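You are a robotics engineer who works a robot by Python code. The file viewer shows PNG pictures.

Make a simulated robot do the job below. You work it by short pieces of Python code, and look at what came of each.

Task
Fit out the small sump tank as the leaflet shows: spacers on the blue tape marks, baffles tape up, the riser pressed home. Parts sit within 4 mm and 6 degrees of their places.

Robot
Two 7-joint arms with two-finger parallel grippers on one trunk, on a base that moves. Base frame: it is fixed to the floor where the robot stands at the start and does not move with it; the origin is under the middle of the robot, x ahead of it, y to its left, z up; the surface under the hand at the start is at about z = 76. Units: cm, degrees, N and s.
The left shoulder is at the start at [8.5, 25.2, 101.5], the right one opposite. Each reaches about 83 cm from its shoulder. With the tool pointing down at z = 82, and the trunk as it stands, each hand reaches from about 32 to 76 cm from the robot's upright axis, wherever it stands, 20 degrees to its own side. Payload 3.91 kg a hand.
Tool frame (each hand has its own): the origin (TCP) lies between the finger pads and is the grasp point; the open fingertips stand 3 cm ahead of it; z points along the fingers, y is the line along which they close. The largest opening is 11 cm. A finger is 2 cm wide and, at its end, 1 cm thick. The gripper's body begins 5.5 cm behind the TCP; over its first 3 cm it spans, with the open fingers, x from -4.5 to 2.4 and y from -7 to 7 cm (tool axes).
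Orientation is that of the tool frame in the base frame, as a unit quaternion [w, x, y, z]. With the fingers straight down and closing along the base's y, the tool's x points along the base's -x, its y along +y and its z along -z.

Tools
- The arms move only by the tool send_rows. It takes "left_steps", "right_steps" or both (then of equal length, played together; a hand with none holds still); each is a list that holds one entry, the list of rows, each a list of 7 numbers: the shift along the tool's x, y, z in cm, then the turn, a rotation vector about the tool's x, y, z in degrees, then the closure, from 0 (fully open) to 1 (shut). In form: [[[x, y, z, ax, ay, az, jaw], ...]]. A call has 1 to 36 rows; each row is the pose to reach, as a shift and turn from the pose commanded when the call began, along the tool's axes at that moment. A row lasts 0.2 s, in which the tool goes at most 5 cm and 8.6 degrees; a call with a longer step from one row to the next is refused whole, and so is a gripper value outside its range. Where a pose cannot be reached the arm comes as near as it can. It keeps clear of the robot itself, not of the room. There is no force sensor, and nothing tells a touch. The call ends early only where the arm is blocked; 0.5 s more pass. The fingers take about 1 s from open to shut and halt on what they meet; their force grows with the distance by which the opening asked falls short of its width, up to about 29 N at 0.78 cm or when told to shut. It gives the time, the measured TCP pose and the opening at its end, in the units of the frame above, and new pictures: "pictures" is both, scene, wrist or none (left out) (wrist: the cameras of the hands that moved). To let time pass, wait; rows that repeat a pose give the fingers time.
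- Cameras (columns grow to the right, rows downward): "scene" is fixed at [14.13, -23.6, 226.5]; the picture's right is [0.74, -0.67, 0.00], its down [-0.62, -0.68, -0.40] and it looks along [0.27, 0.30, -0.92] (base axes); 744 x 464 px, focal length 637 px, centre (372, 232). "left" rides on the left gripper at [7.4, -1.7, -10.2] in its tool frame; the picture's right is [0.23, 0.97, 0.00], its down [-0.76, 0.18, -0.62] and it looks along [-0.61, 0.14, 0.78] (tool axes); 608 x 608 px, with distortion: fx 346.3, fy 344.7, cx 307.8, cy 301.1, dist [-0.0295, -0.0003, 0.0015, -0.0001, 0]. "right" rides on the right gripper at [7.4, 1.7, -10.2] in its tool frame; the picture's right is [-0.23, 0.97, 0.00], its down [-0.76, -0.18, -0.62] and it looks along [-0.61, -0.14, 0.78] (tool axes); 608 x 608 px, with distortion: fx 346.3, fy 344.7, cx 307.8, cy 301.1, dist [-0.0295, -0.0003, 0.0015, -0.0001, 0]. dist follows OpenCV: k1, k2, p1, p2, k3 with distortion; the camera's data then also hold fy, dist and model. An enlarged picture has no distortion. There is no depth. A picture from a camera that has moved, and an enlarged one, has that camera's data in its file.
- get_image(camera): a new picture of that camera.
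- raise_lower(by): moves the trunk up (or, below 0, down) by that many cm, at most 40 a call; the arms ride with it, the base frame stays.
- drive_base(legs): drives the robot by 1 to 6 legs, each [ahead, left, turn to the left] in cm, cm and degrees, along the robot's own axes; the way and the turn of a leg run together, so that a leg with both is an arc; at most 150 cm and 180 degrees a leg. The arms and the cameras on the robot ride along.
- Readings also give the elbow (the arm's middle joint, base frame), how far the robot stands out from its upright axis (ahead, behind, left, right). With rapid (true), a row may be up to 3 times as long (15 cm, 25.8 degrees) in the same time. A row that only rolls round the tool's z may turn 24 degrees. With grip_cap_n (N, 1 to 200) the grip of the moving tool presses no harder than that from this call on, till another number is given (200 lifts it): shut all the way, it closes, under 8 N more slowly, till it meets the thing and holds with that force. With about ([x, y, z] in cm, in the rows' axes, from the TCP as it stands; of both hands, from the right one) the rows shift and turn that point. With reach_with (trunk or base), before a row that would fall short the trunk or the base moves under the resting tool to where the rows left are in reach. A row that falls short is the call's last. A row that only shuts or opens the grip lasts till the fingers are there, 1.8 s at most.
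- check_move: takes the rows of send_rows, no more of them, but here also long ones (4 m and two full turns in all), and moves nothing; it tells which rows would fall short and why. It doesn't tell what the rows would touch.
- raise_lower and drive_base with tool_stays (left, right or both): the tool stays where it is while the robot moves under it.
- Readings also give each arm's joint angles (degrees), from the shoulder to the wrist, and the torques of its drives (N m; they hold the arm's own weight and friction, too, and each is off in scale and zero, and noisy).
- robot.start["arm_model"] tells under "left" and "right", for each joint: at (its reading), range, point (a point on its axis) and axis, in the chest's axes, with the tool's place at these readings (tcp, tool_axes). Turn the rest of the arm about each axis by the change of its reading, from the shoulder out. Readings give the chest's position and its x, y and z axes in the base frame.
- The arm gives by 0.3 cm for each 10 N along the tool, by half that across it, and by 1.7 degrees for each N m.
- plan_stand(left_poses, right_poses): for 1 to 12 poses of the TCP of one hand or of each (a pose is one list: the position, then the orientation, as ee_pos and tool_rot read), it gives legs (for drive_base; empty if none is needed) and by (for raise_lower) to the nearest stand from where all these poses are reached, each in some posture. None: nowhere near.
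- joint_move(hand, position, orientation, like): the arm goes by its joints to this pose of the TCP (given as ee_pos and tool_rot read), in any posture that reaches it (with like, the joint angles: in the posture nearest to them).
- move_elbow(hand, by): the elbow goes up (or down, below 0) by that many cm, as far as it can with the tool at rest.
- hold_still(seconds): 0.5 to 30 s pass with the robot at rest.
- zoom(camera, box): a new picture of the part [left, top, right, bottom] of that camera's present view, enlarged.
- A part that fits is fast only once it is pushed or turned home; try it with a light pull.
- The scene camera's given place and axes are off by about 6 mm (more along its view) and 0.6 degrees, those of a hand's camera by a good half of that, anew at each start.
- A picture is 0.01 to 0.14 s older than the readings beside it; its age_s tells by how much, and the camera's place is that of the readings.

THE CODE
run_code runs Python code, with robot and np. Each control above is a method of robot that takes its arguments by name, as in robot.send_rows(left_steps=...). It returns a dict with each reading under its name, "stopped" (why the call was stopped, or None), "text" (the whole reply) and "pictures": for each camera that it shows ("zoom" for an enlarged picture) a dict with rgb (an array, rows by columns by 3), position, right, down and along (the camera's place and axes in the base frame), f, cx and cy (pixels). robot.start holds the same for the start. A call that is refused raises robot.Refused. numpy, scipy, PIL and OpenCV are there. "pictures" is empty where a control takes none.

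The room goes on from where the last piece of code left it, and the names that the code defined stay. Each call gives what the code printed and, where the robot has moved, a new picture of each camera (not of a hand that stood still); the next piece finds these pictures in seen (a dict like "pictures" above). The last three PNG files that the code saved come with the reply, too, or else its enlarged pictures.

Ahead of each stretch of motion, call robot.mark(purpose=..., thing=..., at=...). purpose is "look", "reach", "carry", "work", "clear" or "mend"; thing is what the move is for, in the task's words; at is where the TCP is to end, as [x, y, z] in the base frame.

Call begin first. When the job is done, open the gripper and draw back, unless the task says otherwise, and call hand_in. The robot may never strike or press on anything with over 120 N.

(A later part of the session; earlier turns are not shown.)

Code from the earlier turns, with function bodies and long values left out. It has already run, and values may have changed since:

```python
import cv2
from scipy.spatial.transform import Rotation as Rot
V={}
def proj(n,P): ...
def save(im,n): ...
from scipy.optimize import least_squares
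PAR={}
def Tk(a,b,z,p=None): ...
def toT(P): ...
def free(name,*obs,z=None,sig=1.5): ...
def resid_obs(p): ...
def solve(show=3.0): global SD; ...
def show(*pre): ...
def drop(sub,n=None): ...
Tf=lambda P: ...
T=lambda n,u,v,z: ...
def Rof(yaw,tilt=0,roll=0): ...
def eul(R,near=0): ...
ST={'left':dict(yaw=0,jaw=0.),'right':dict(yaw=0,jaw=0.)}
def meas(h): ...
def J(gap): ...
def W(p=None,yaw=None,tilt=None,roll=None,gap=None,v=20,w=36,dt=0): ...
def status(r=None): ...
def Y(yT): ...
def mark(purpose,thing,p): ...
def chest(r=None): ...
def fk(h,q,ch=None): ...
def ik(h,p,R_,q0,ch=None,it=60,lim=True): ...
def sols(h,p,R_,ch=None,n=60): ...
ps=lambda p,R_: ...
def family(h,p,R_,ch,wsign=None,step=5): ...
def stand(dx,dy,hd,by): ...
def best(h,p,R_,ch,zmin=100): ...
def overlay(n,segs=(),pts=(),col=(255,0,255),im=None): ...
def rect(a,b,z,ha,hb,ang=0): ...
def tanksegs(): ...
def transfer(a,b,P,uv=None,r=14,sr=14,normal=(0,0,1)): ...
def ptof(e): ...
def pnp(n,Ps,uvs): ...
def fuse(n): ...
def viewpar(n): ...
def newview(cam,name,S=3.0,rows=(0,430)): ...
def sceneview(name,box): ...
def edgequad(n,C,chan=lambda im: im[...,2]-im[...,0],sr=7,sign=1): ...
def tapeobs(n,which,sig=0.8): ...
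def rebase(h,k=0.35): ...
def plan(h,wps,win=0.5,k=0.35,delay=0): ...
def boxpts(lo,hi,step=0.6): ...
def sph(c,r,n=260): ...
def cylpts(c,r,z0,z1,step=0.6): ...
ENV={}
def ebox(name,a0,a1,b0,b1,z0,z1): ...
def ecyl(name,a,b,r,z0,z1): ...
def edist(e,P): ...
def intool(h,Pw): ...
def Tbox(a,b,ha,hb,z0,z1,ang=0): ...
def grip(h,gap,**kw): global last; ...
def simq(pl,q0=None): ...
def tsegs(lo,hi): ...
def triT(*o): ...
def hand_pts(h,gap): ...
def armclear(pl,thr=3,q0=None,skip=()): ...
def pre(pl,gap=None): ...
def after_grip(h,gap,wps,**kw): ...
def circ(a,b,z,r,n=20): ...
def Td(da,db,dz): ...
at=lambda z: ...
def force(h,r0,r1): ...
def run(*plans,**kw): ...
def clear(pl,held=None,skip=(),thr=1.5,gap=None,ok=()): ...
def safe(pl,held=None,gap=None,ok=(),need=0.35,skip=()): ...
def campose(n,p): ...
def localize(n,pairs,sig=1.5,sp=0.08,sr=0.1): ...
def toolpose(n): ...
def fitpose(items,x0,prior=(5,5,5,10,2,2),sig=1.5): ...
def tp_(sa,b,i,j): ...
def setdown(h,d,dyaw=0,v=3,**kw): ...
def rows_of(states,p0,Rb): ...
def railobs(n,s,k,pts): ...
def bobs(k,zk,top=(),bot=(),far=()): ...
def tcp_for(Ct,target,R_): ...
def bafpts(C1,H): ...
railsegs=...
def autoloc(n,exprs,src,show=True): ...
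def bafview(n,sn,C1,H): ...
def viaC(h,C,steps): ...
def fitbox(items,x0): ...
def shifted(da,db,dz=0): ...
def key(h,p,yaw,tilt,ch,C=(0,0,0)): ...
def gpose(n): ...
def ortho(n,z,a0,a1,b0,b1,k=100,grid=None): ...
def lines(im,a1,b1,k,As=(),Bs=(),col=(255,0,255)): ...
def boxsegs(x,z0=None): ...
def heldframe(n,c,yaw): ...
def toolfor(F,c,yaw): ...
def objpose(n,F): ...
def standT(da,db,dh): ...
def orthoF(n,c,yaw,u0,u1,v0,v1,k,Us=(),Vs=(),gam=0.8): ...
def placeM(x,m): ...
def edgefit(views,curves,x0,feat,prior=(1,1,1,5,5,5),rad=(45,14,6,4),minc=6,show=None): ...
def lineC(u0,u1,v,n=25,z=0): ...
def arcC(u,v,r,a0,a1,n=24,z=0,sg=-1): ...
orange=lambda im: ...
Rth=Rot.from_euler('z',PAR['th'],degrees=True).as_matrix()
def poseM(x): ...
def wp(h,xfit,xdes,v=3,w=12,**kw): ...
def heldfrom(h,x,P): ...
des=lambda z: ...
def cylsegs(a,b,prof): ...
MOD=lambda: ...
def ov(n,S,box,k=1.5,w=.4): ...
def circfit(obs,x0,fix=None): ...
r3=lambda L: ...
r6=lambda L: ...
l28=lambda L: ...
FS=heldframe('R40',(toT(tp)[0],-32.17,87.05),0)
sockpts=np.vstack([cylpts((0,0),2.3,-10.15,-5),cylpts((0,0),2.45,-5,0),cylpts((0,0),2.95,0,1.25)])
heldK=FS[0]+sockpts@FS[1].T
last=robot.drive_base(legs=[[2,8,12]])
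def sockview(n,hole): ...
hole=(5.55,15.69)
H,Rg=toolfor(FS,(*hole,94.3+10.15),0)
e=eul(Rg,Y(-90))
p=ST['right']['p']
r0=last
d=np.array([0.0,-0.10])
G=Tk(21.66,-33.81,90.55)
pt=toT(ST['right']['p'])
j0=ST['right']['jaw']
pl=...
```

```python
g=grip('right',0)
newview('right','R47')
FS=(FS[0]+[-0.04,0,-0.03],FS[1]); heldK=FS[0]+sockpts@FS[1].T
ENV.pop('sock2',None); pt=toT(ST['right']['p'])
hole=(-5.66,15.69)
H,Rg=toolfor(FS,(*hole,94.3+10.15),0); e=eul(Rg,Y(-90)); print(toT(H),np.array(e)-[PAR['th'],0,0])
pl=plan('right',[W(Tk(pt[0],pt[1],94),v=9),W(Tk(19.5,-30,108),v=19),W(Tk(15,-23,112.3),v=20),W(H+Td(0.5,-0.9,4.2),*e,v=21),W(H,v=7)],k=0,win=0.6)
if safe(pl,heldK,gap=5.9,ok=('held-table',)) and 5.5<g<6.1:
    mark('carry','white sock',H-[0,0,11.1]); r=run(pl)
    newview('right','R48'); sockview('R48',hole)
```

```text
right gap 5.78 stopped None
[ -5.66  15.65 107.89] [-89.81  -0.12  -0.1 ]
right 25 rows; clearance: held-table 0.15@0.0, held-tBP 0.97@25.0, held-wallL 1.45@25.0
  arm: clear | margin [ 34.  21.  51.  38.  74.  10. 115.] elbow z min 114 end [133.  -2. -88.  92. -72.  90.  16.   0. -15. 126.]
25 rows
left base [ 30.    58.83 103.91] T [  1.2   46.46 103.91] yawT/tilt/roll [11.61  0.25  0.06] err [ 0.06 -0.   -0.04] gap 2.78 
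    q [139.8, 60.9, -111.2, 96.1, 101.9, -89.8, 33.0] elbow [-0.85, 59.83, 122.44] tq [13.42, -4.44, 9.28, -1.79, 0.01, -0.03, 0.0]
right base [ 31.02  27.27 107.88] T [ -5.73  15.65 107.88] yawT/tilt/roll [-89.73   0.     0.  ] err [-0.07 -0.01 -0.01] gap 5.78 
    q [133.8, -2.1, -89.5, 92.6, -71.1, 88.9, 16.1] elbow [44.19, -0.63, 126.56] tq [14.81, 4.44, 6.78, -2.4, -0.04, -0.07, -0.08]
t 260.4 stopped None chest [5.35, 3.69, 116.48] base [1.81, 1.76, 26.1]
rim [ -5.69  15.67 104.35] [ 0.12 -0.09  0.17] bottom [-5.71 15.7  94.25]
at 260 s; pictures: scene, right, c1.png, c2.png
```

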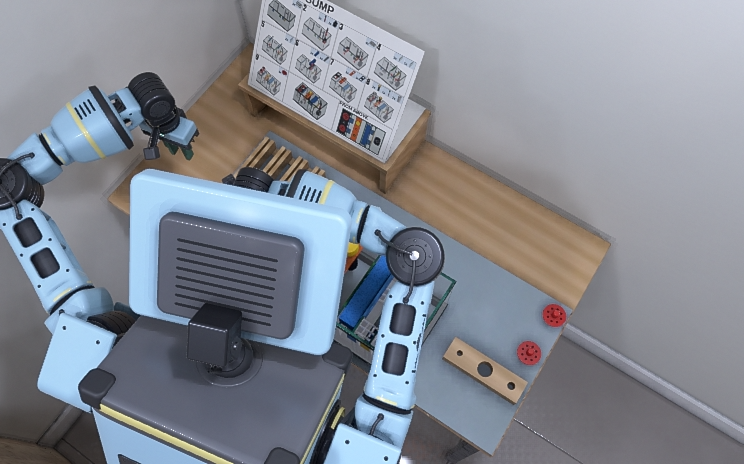

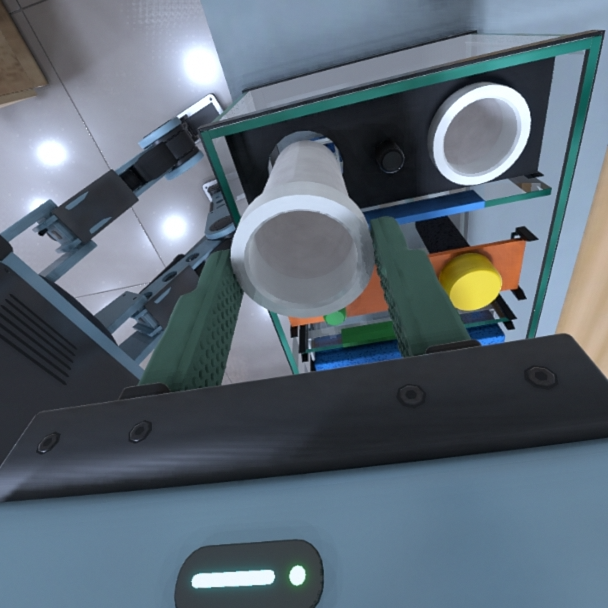

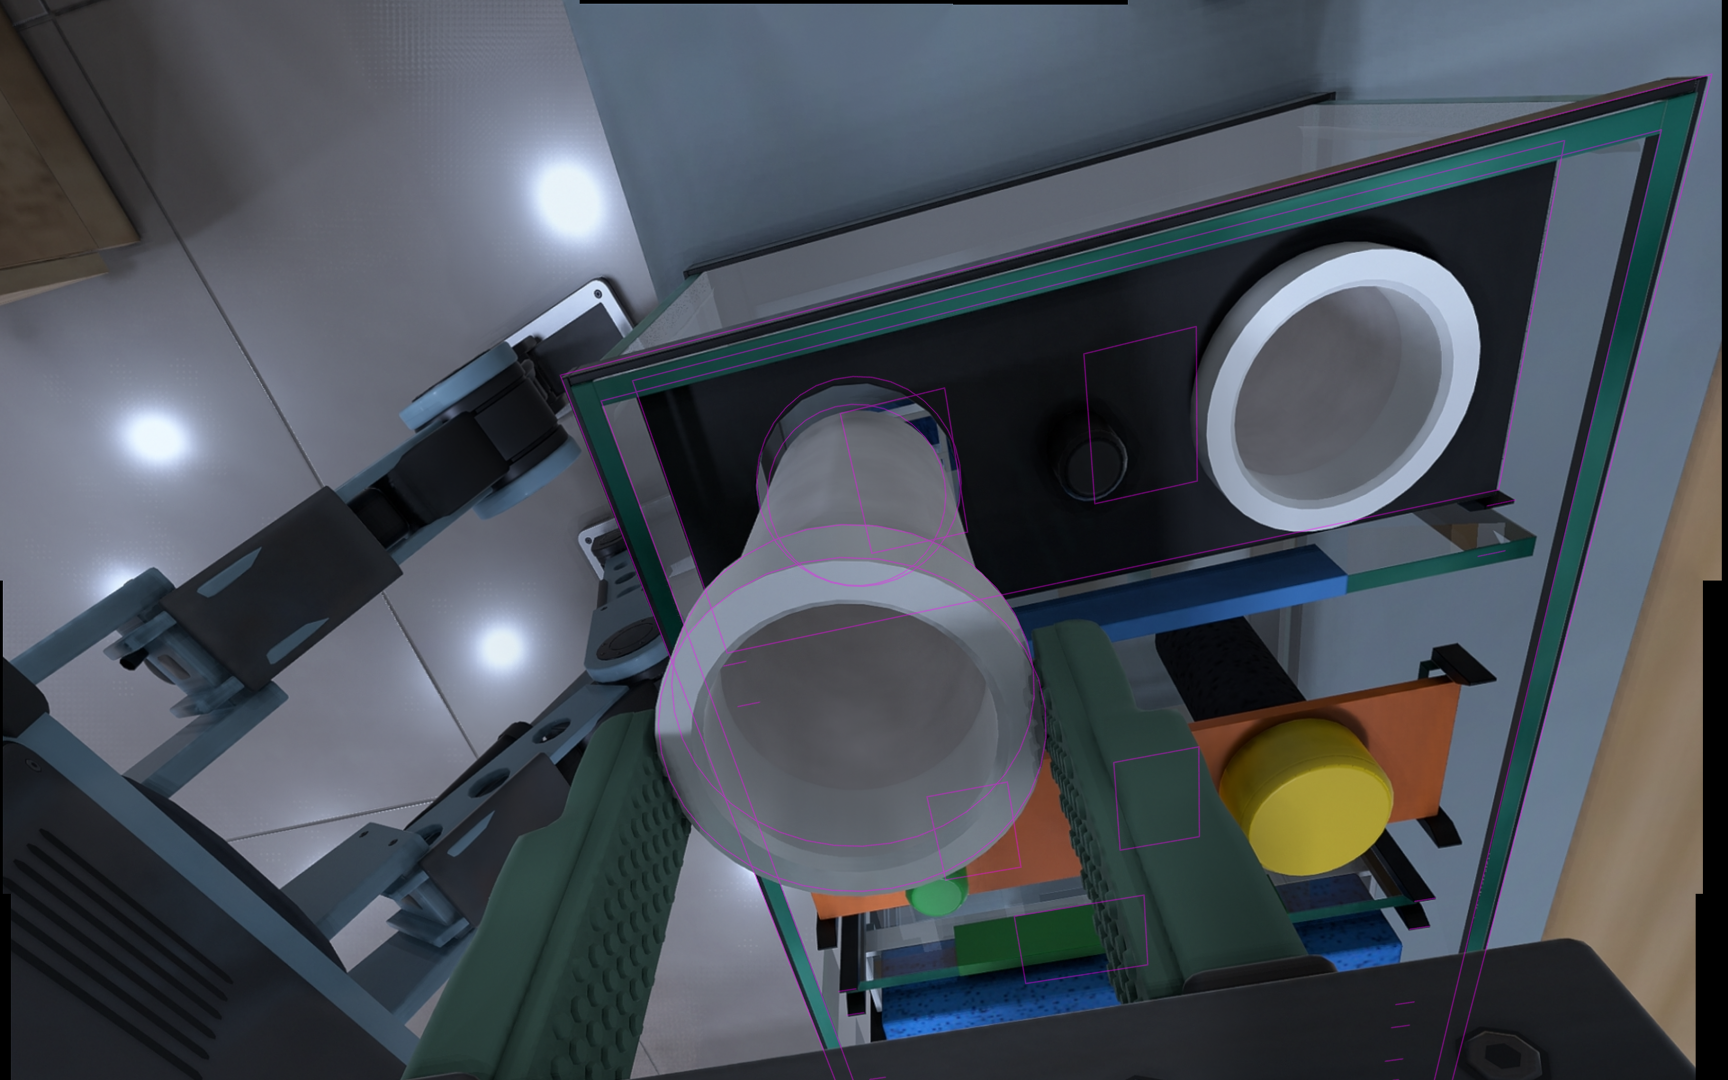

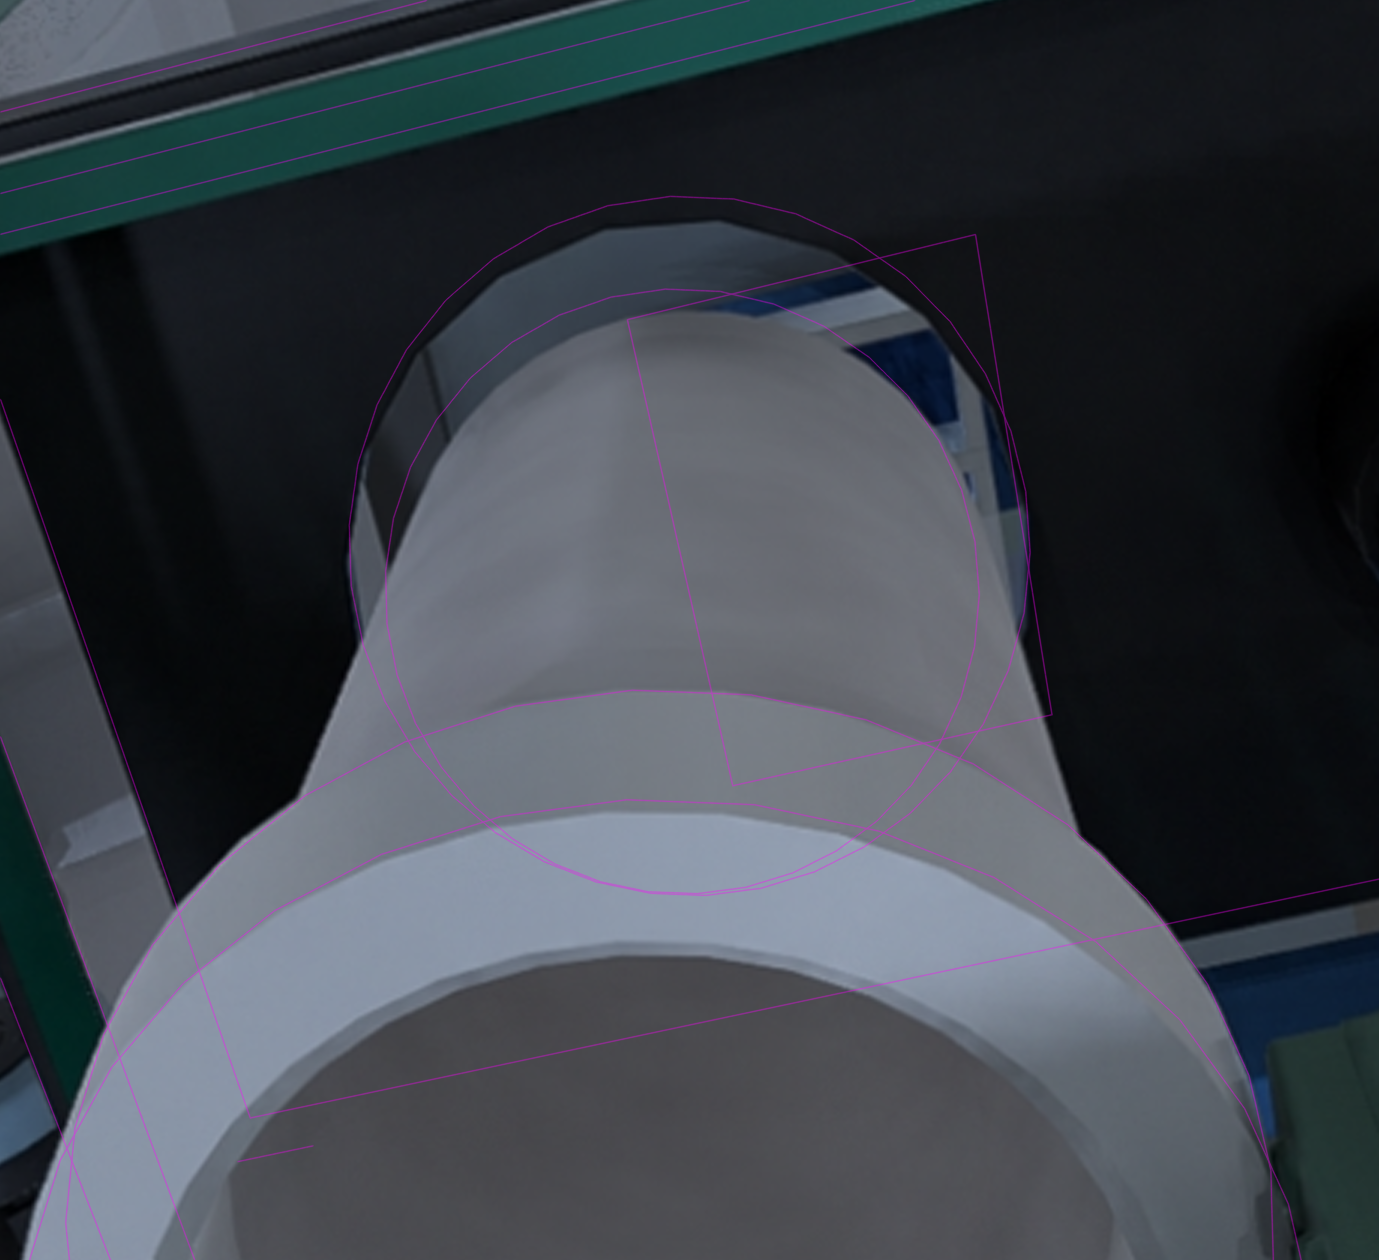

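```python
p=ST['right']['p']; r0=last; d=np.array([0.08,-0.14])
pl=plan('right',[W(p+Td(*d,-0.7),v=3),W(p+Td(*d,-2.0),v=4),W(p+Td(*d,-9.7),v=9),W(p+Td(*d,-11.03),v=3)],k=0,win=0.35)
if safe(pl,heldK,gap=5.8,ok=('held-tBP','fing-tBP')):
    r=run(pl); print(force('right',r0,r))
    newview('right','R49'); sockview('R49',(-5.66,15.66))
```

```text
right 11 rows; clearance: held-tBP -0.21@5.0, fing-wallN 0.49@11.0, fing-tBP 0.52@11.0, fing-tBK 0.55@11.0, held-wallL 0.94@11.0, fing-ledge1N 1.0@11.0, held-ledge1N 1.13@11.0, held-tB0 1.17@11.0
  arm: clear | margin [ 36.  20.  48.  48.  83.  26. 153.] elbow z min 121 end [125.  -3. -99.  96. -81.  80.  19.   1. -14. 121.]
11 rows
left base [ 29.98  58.76 103.94] T [  1.16  46.4  103.94] yawT/tilt/roll [11.61  0.25  0.06] err [ 0.04 -0.07 -0.01] gap 2.78 
    q [139.7, 60.9, -111.2, 96.1, 101.9, -89.7, 33.0] elbow [-0.85, 59.83, 122.44] tq [13.52, -5.17, 9.36, -1.74, -0.02, -0.08, 0.0]
right base [31.17 27.25 97.37] T [-5.59 15.59 97.37] yawT/tilt/roll [-89.82   0.08  -0.66] err [-0.03  0.08  0.51] gap 5.84 
    q [125.1, -2.8, -98.3, 96.5, -81.4, 80.3, 19.2] elbow [45.38, 0.17, 121.16] tq [10.46, 1.39, 2.19, -1.01, -0.06, -0.41, 0.06]
t 262.9 stopped None chest [5.28, 3.62, 116.47] base [1.81, 1.76, 26.1]
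[ -3.07   1.74 -14.78]
rim [-5.63 15.68 93.91] [0.   0.58 0.28] bottom [-5.53 15.73 83.81]
at 263 s; pictures: scene, right, c1.png, c2.png
```

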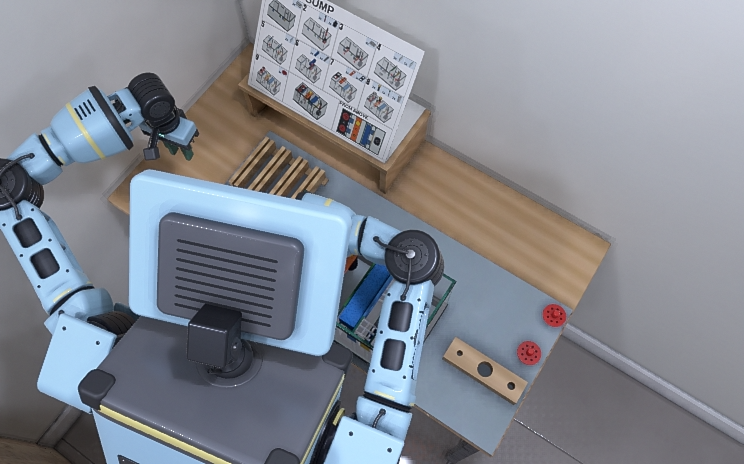

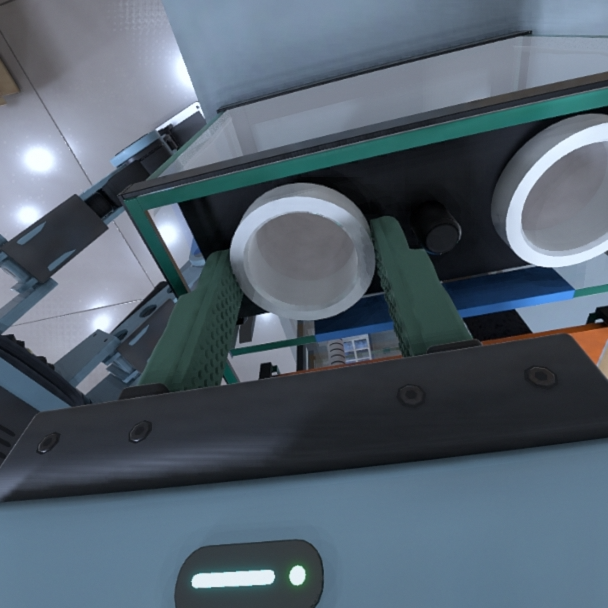

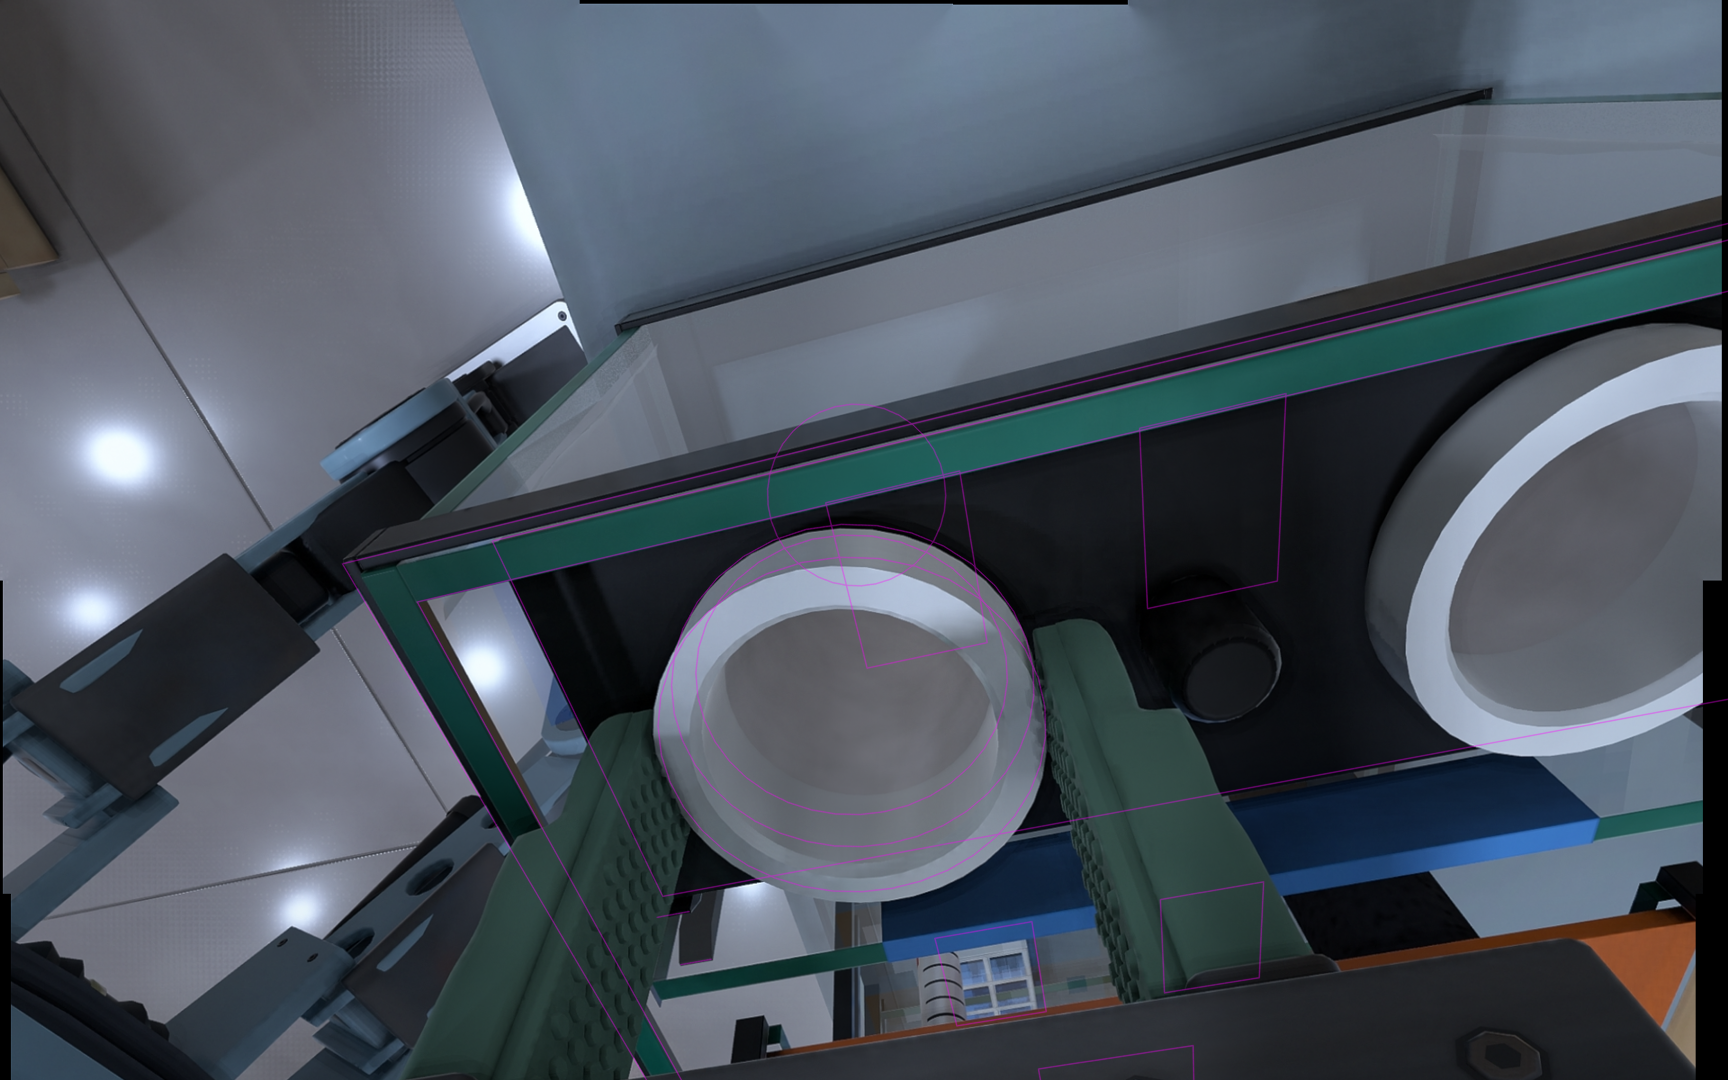

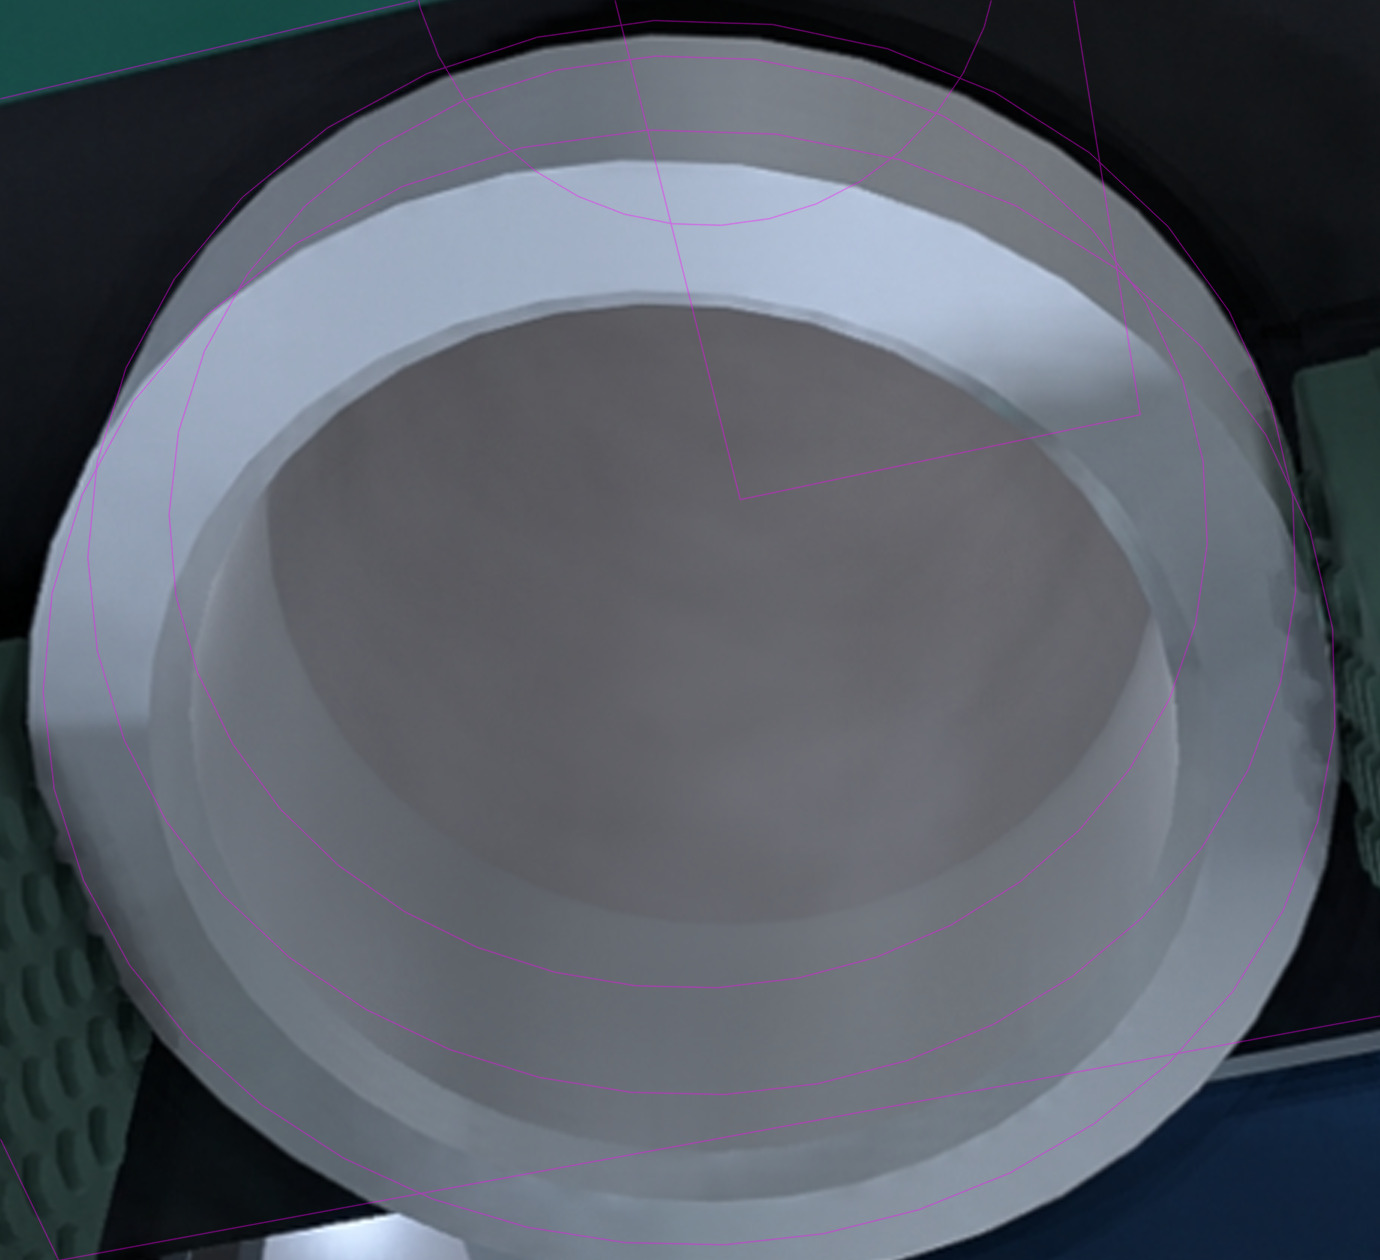

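```python
a=V['R48']['rgb'][540:1030,700:1200]; b=V['R49']['rgb'][540:1030,700:1200]
en=lambda im:(np.clip((im.astype(float)-50)/130,0,1)*255).astype(np.uint8)
save(cv2.resize(np.hstack([en(a),en(b)]),None,fx=1.8,fy=1.8,interpolation=cv2.INTER_CUBIC),'c1.png')
im=V['S26']['rgb'][90:350,240:480]; im2=V['R3']['rgb'][560:930,1230:1620]; im3=V['R6']['rgb'][820:1220,260:640]; im4=V['R34']['rgb']
save(cv2.resize(en(V['R39']['rgb'][330:920,1400:1920]),None,fx=2,fy=2,interpolation=cv2.INTER_CUBIC),'c2.png')
save(cv2.resize(en(V['R36']['rgb'][860:1160,60:380]),None,fx=4,fy=4,interpolation=cv2.INTER_CUBIC),'c3.png')
```

```text
at 263 s; pictures: c1.png, c2.png, c3.png
```

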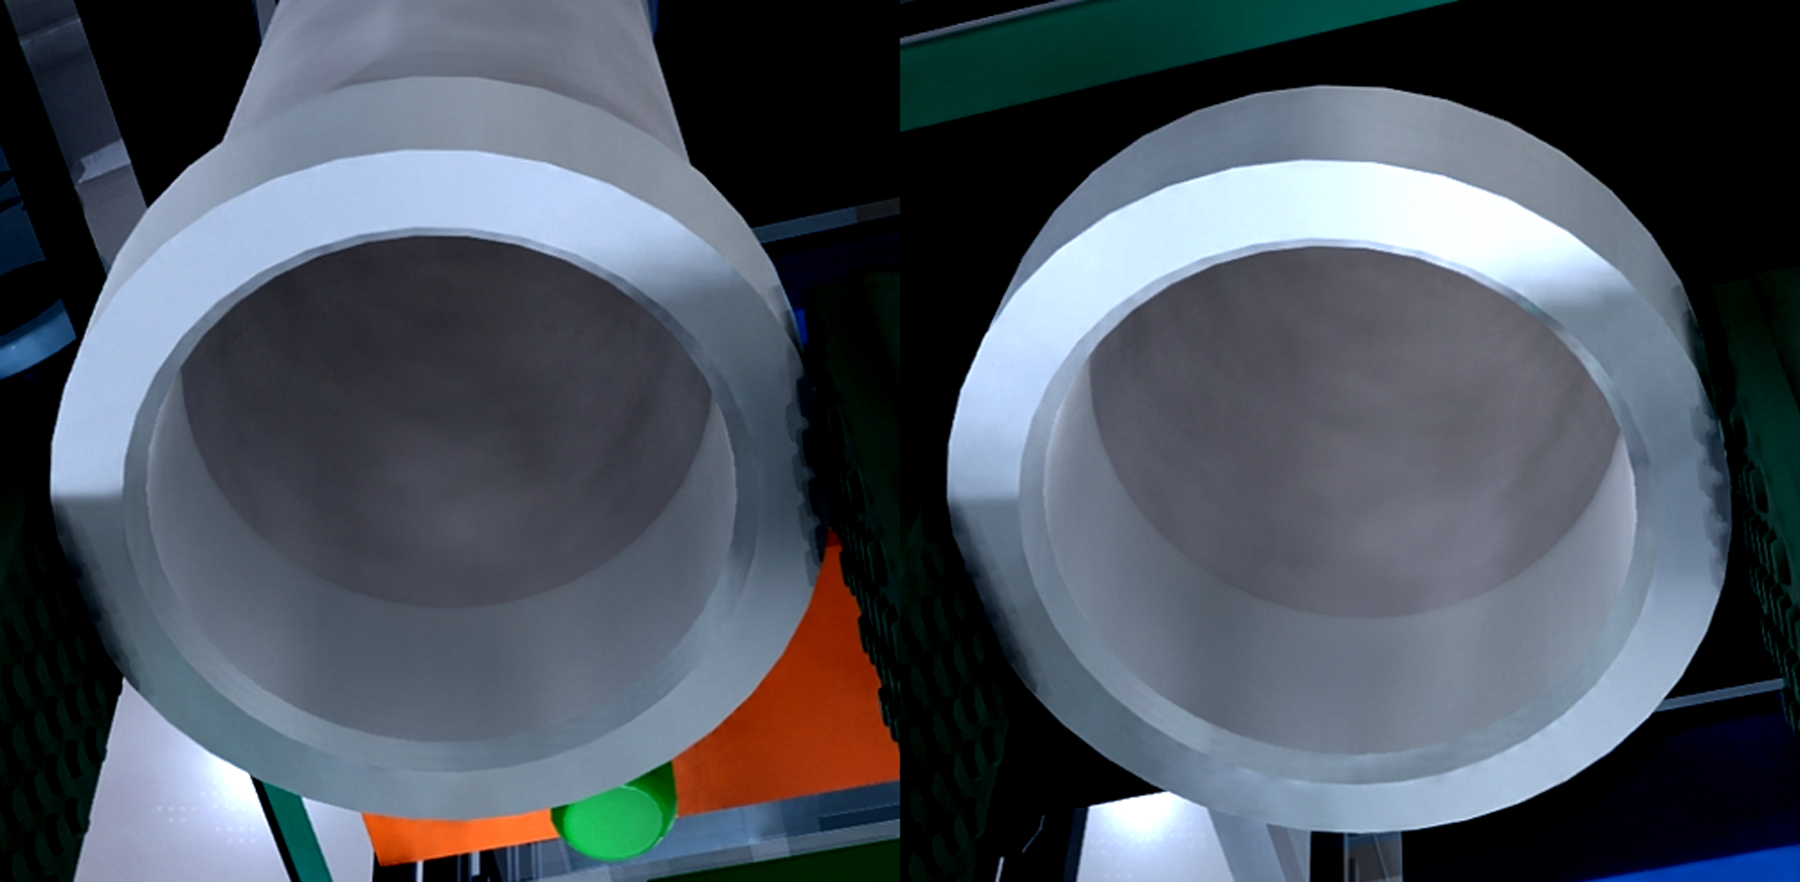

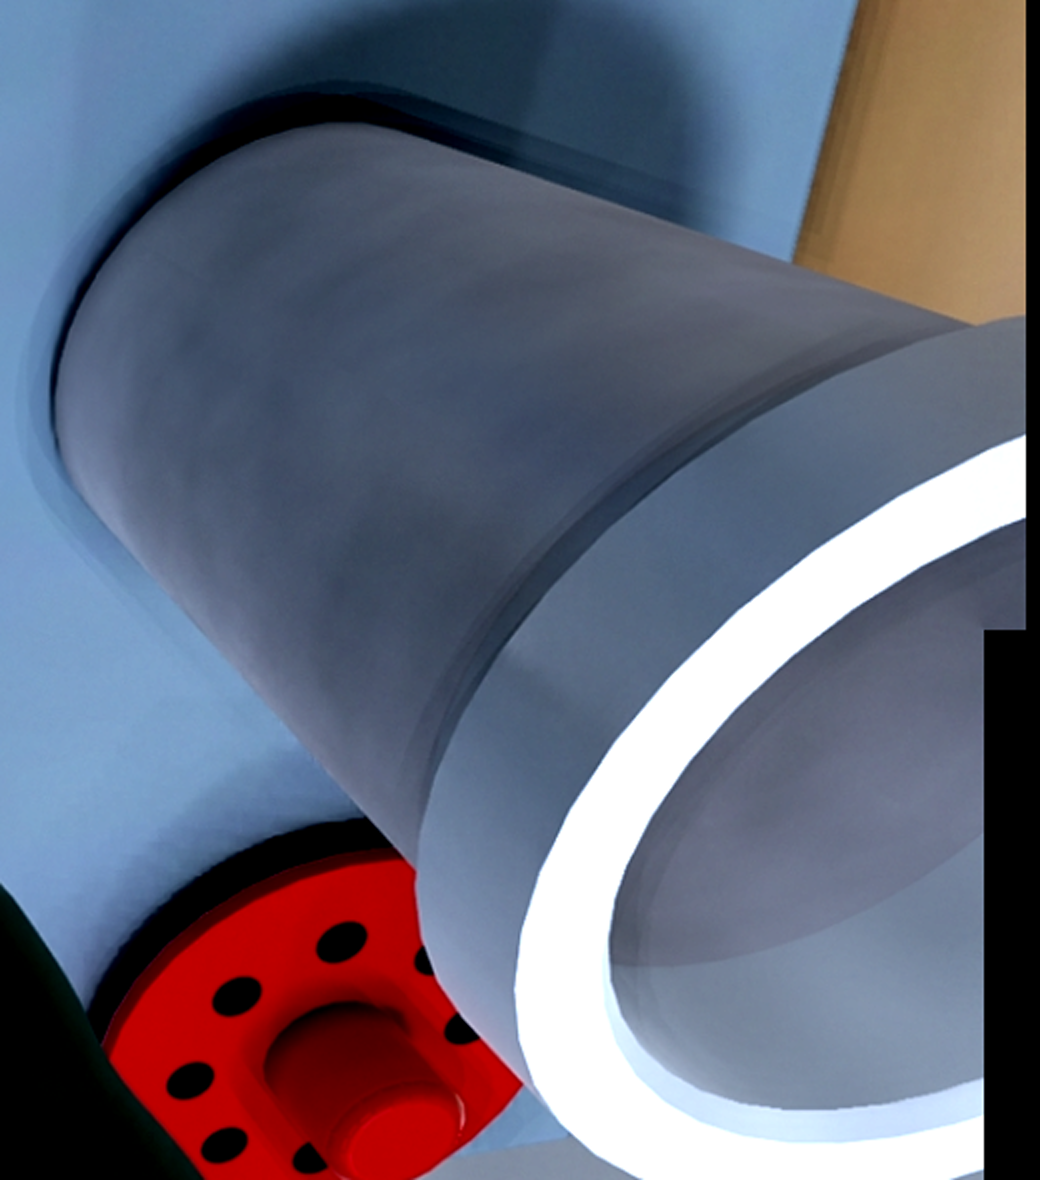

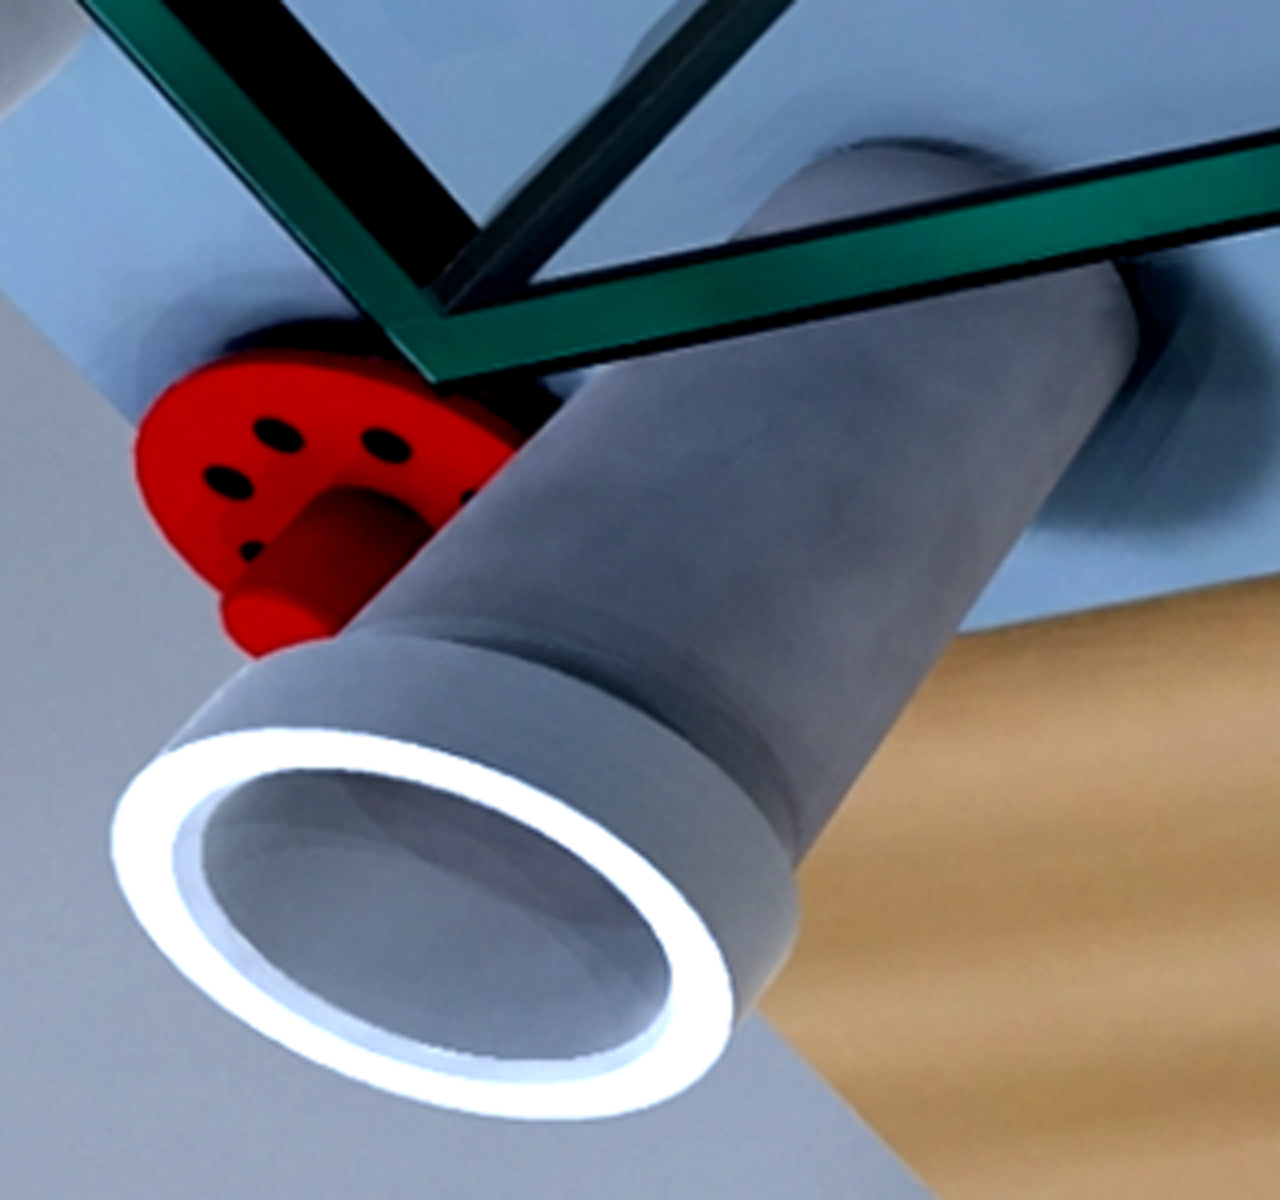

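```python
def ringfit(n,rings,x0,free=None):
    """rings: (z, r, pixels); x=(a,b,z,rot_a,rot_b)"""
    w=V[n]
    def f(x,rg=rings):
        o=[]; Rm=Rth@Rot.from_euler('XY',x[3:5],degrees=True).as_matrix(); c=Tk(*x[:3])
        for z,r,U in rg:
            U=np.array(U,float); d=w['along']+((U[:,0]-w['cx'])/w['f'])[:,None]*w['right']+((U[:,1]-w['cy'])/w['f'])[:,None]*w['down']
            o_=Rm.T@(w['position']-c); d=d@Rm; P=o_+d*((z-o_[2])/d[:,2])[:,None]; o.append(np.hypot(P[:,0],P[:,1])-r)
        return np.concatenate(o)
    if free is not None:
        g_=lambda y:f(np.array(x0,float),[(y[2*i],y[2*i+1],U) for i,(_,_,U) in enumerate(rings)])
        s=least_squares(g_,np.ravel([(z,r) for z,r,_ in rings])); print('rings',s.x.round(2),np.abs(s.fun).max().round(3)); return [(s.x[2*i],s.x[2*i+1],U) for i,(_,_,U) in enumerate(rings)]
    s=least_squares(f,x0); print('pose',s.x.round(2),'max res',np.abs(s.fun).max().round(3)); return s.x
cA=lambda L:[(700+x/1.8,540+y/1.8) for x,y in L]; cB=lambda L:[(700+(x-900)/1.8,540+y/1.8) for x,y in L]
c48,a48=objpose('R48',FS)
rg=ringfit('R48',[(1.25,2.93,cA([(51,480),(440,150),(828,500),(440,820),(150,258),(700,232),(130,680),(760,690)])),(0,2.93,cA([(440,76),(222,143),(690,163),(150,207),(745,220)])),(-0.75,2.2,cA([(182,372),(215,490),(320,582),(450,607),(580,572),(680,480),(712,390)]))],[*c48,0.17,0.09],free=1)
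x49=ringfit('R49',[(rg[0][0],rg[0][1],cB([(947,480),(1325,159),(1731,510),(1350,832),(1040,266),(1600,250),(1040,700),(1670,700)])),(rg[1][0],rg[1][1],cB([(1335,85),(1130,147),(1590,175),(1055,208),(1650,240)])),(rg[2][0],rg[2][1],cB([(1090,355),(1125,490),(1240,590),(1370,617),(1500,583),(1590,500),(1621,428)]))],[-5.63,15.68,93.91,0,0])
Rm=Rot.from_euler('XY',x49[3:5],degrees=True).as_matrix()
print('collar foot centre',x49[:3]+Rm@[0,0,rg[2][0]],'far edge',x49[:3]+Rm@[2.5,0,rg[2][0]])
```

```text
rings [ 1.39  2.93  0.01  2.93 -0.78  2.24] 0.047
pose [-5.61 15.66 94.05 -0.39 -3.86] max res 0.045
collar foot centre [-5.56 15.66 93.27] far edge [-3.06 15.66 93.44]
at 263 s; pictures: none, as the robot has not moved
```

```python
p=ST['right']['p'].copy(); r1=last
pl=plan('right',[W(p+Td(0,0,0.58),v=2),W(p+Td(-0.13,0,0.6),v=0.5),W(p+Td(-0.13,0,0.0),v=1.3)],k=0,win=0.2)
if safe(pl,None,gap=5.85,ok=('fing-tBP','fing-wallN')):
    mark('mend','white sock',p+Td(-0.13,0,0)); r=run(pl); print(force('right',r0,r))
    newview('right','R50'); sockview('R50',(-5.66,15.66))
    a=V['R49']['rgb'][540:1030,700:1200]; b=V['R50']['rgb'][540:1030,700:1200]
    save(cv2.resize(np.hstack([en(a),en(b)]),None,fx=1.8,fy=1.8,interpolation=cv2.INTER_CUBIC),'c2.png')
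```

```text
right 6 rows; clearance: fing-wallN 0.33@5.5, fing-tBP 0.52@0.0, fing-tBK 0.54@0.0, fing-ledge1N 1.0@0.0
  arm: clear | margin [ 45.  20.  48.  48.  83.  34. 153.] elbow z min 121 end [125.  -3. -99.  96. -81.  80.  19.   1. -14. 121.]
6 rows
left base [ 30.16  58.88 103.95] T [  1.37  46.47 103.95] yawT/tilt/roll [11.61  0.14  0.09] err [0.22 0.05 0.  ] gap 2.78 
    q [140.3, 60.9, -111.0, 96.2, 102.0, -90.2, 33.0] elbow [-0.86, 59.8, 122.32] tq [13.18, -5.0, 9.23, -1.89, 0.03, 0.06, 0.0]
right base [31.03 27.23 96.86] T [-5.73 15.61 96.86] yawT/tilt/roll [-89.82   0.02   0.16] err [-0.04  0.1  -0.  ] gap 5.83 
    q [126.0, -2.8, -99.3, 96.6, -80.1, 79.1, 19.0] elbow [45.27, 0.18, 121.18] tq [14.25, 1.61, 6.23, -1.32, -0.08, -0.05, -0.02]
t 264.4 stopped None chest [5.41, 3.65, 116.2] base [1.81, 1.76, 26.1]
[-3.96  0.92 -2.48]
rim [-5.7  15.64 93.45] [ 0.04 -0.19  0.15] bottom [-5.73 15.67 83.35]
at 264 s; pictures: scene, right, c1.png, c2.png
```

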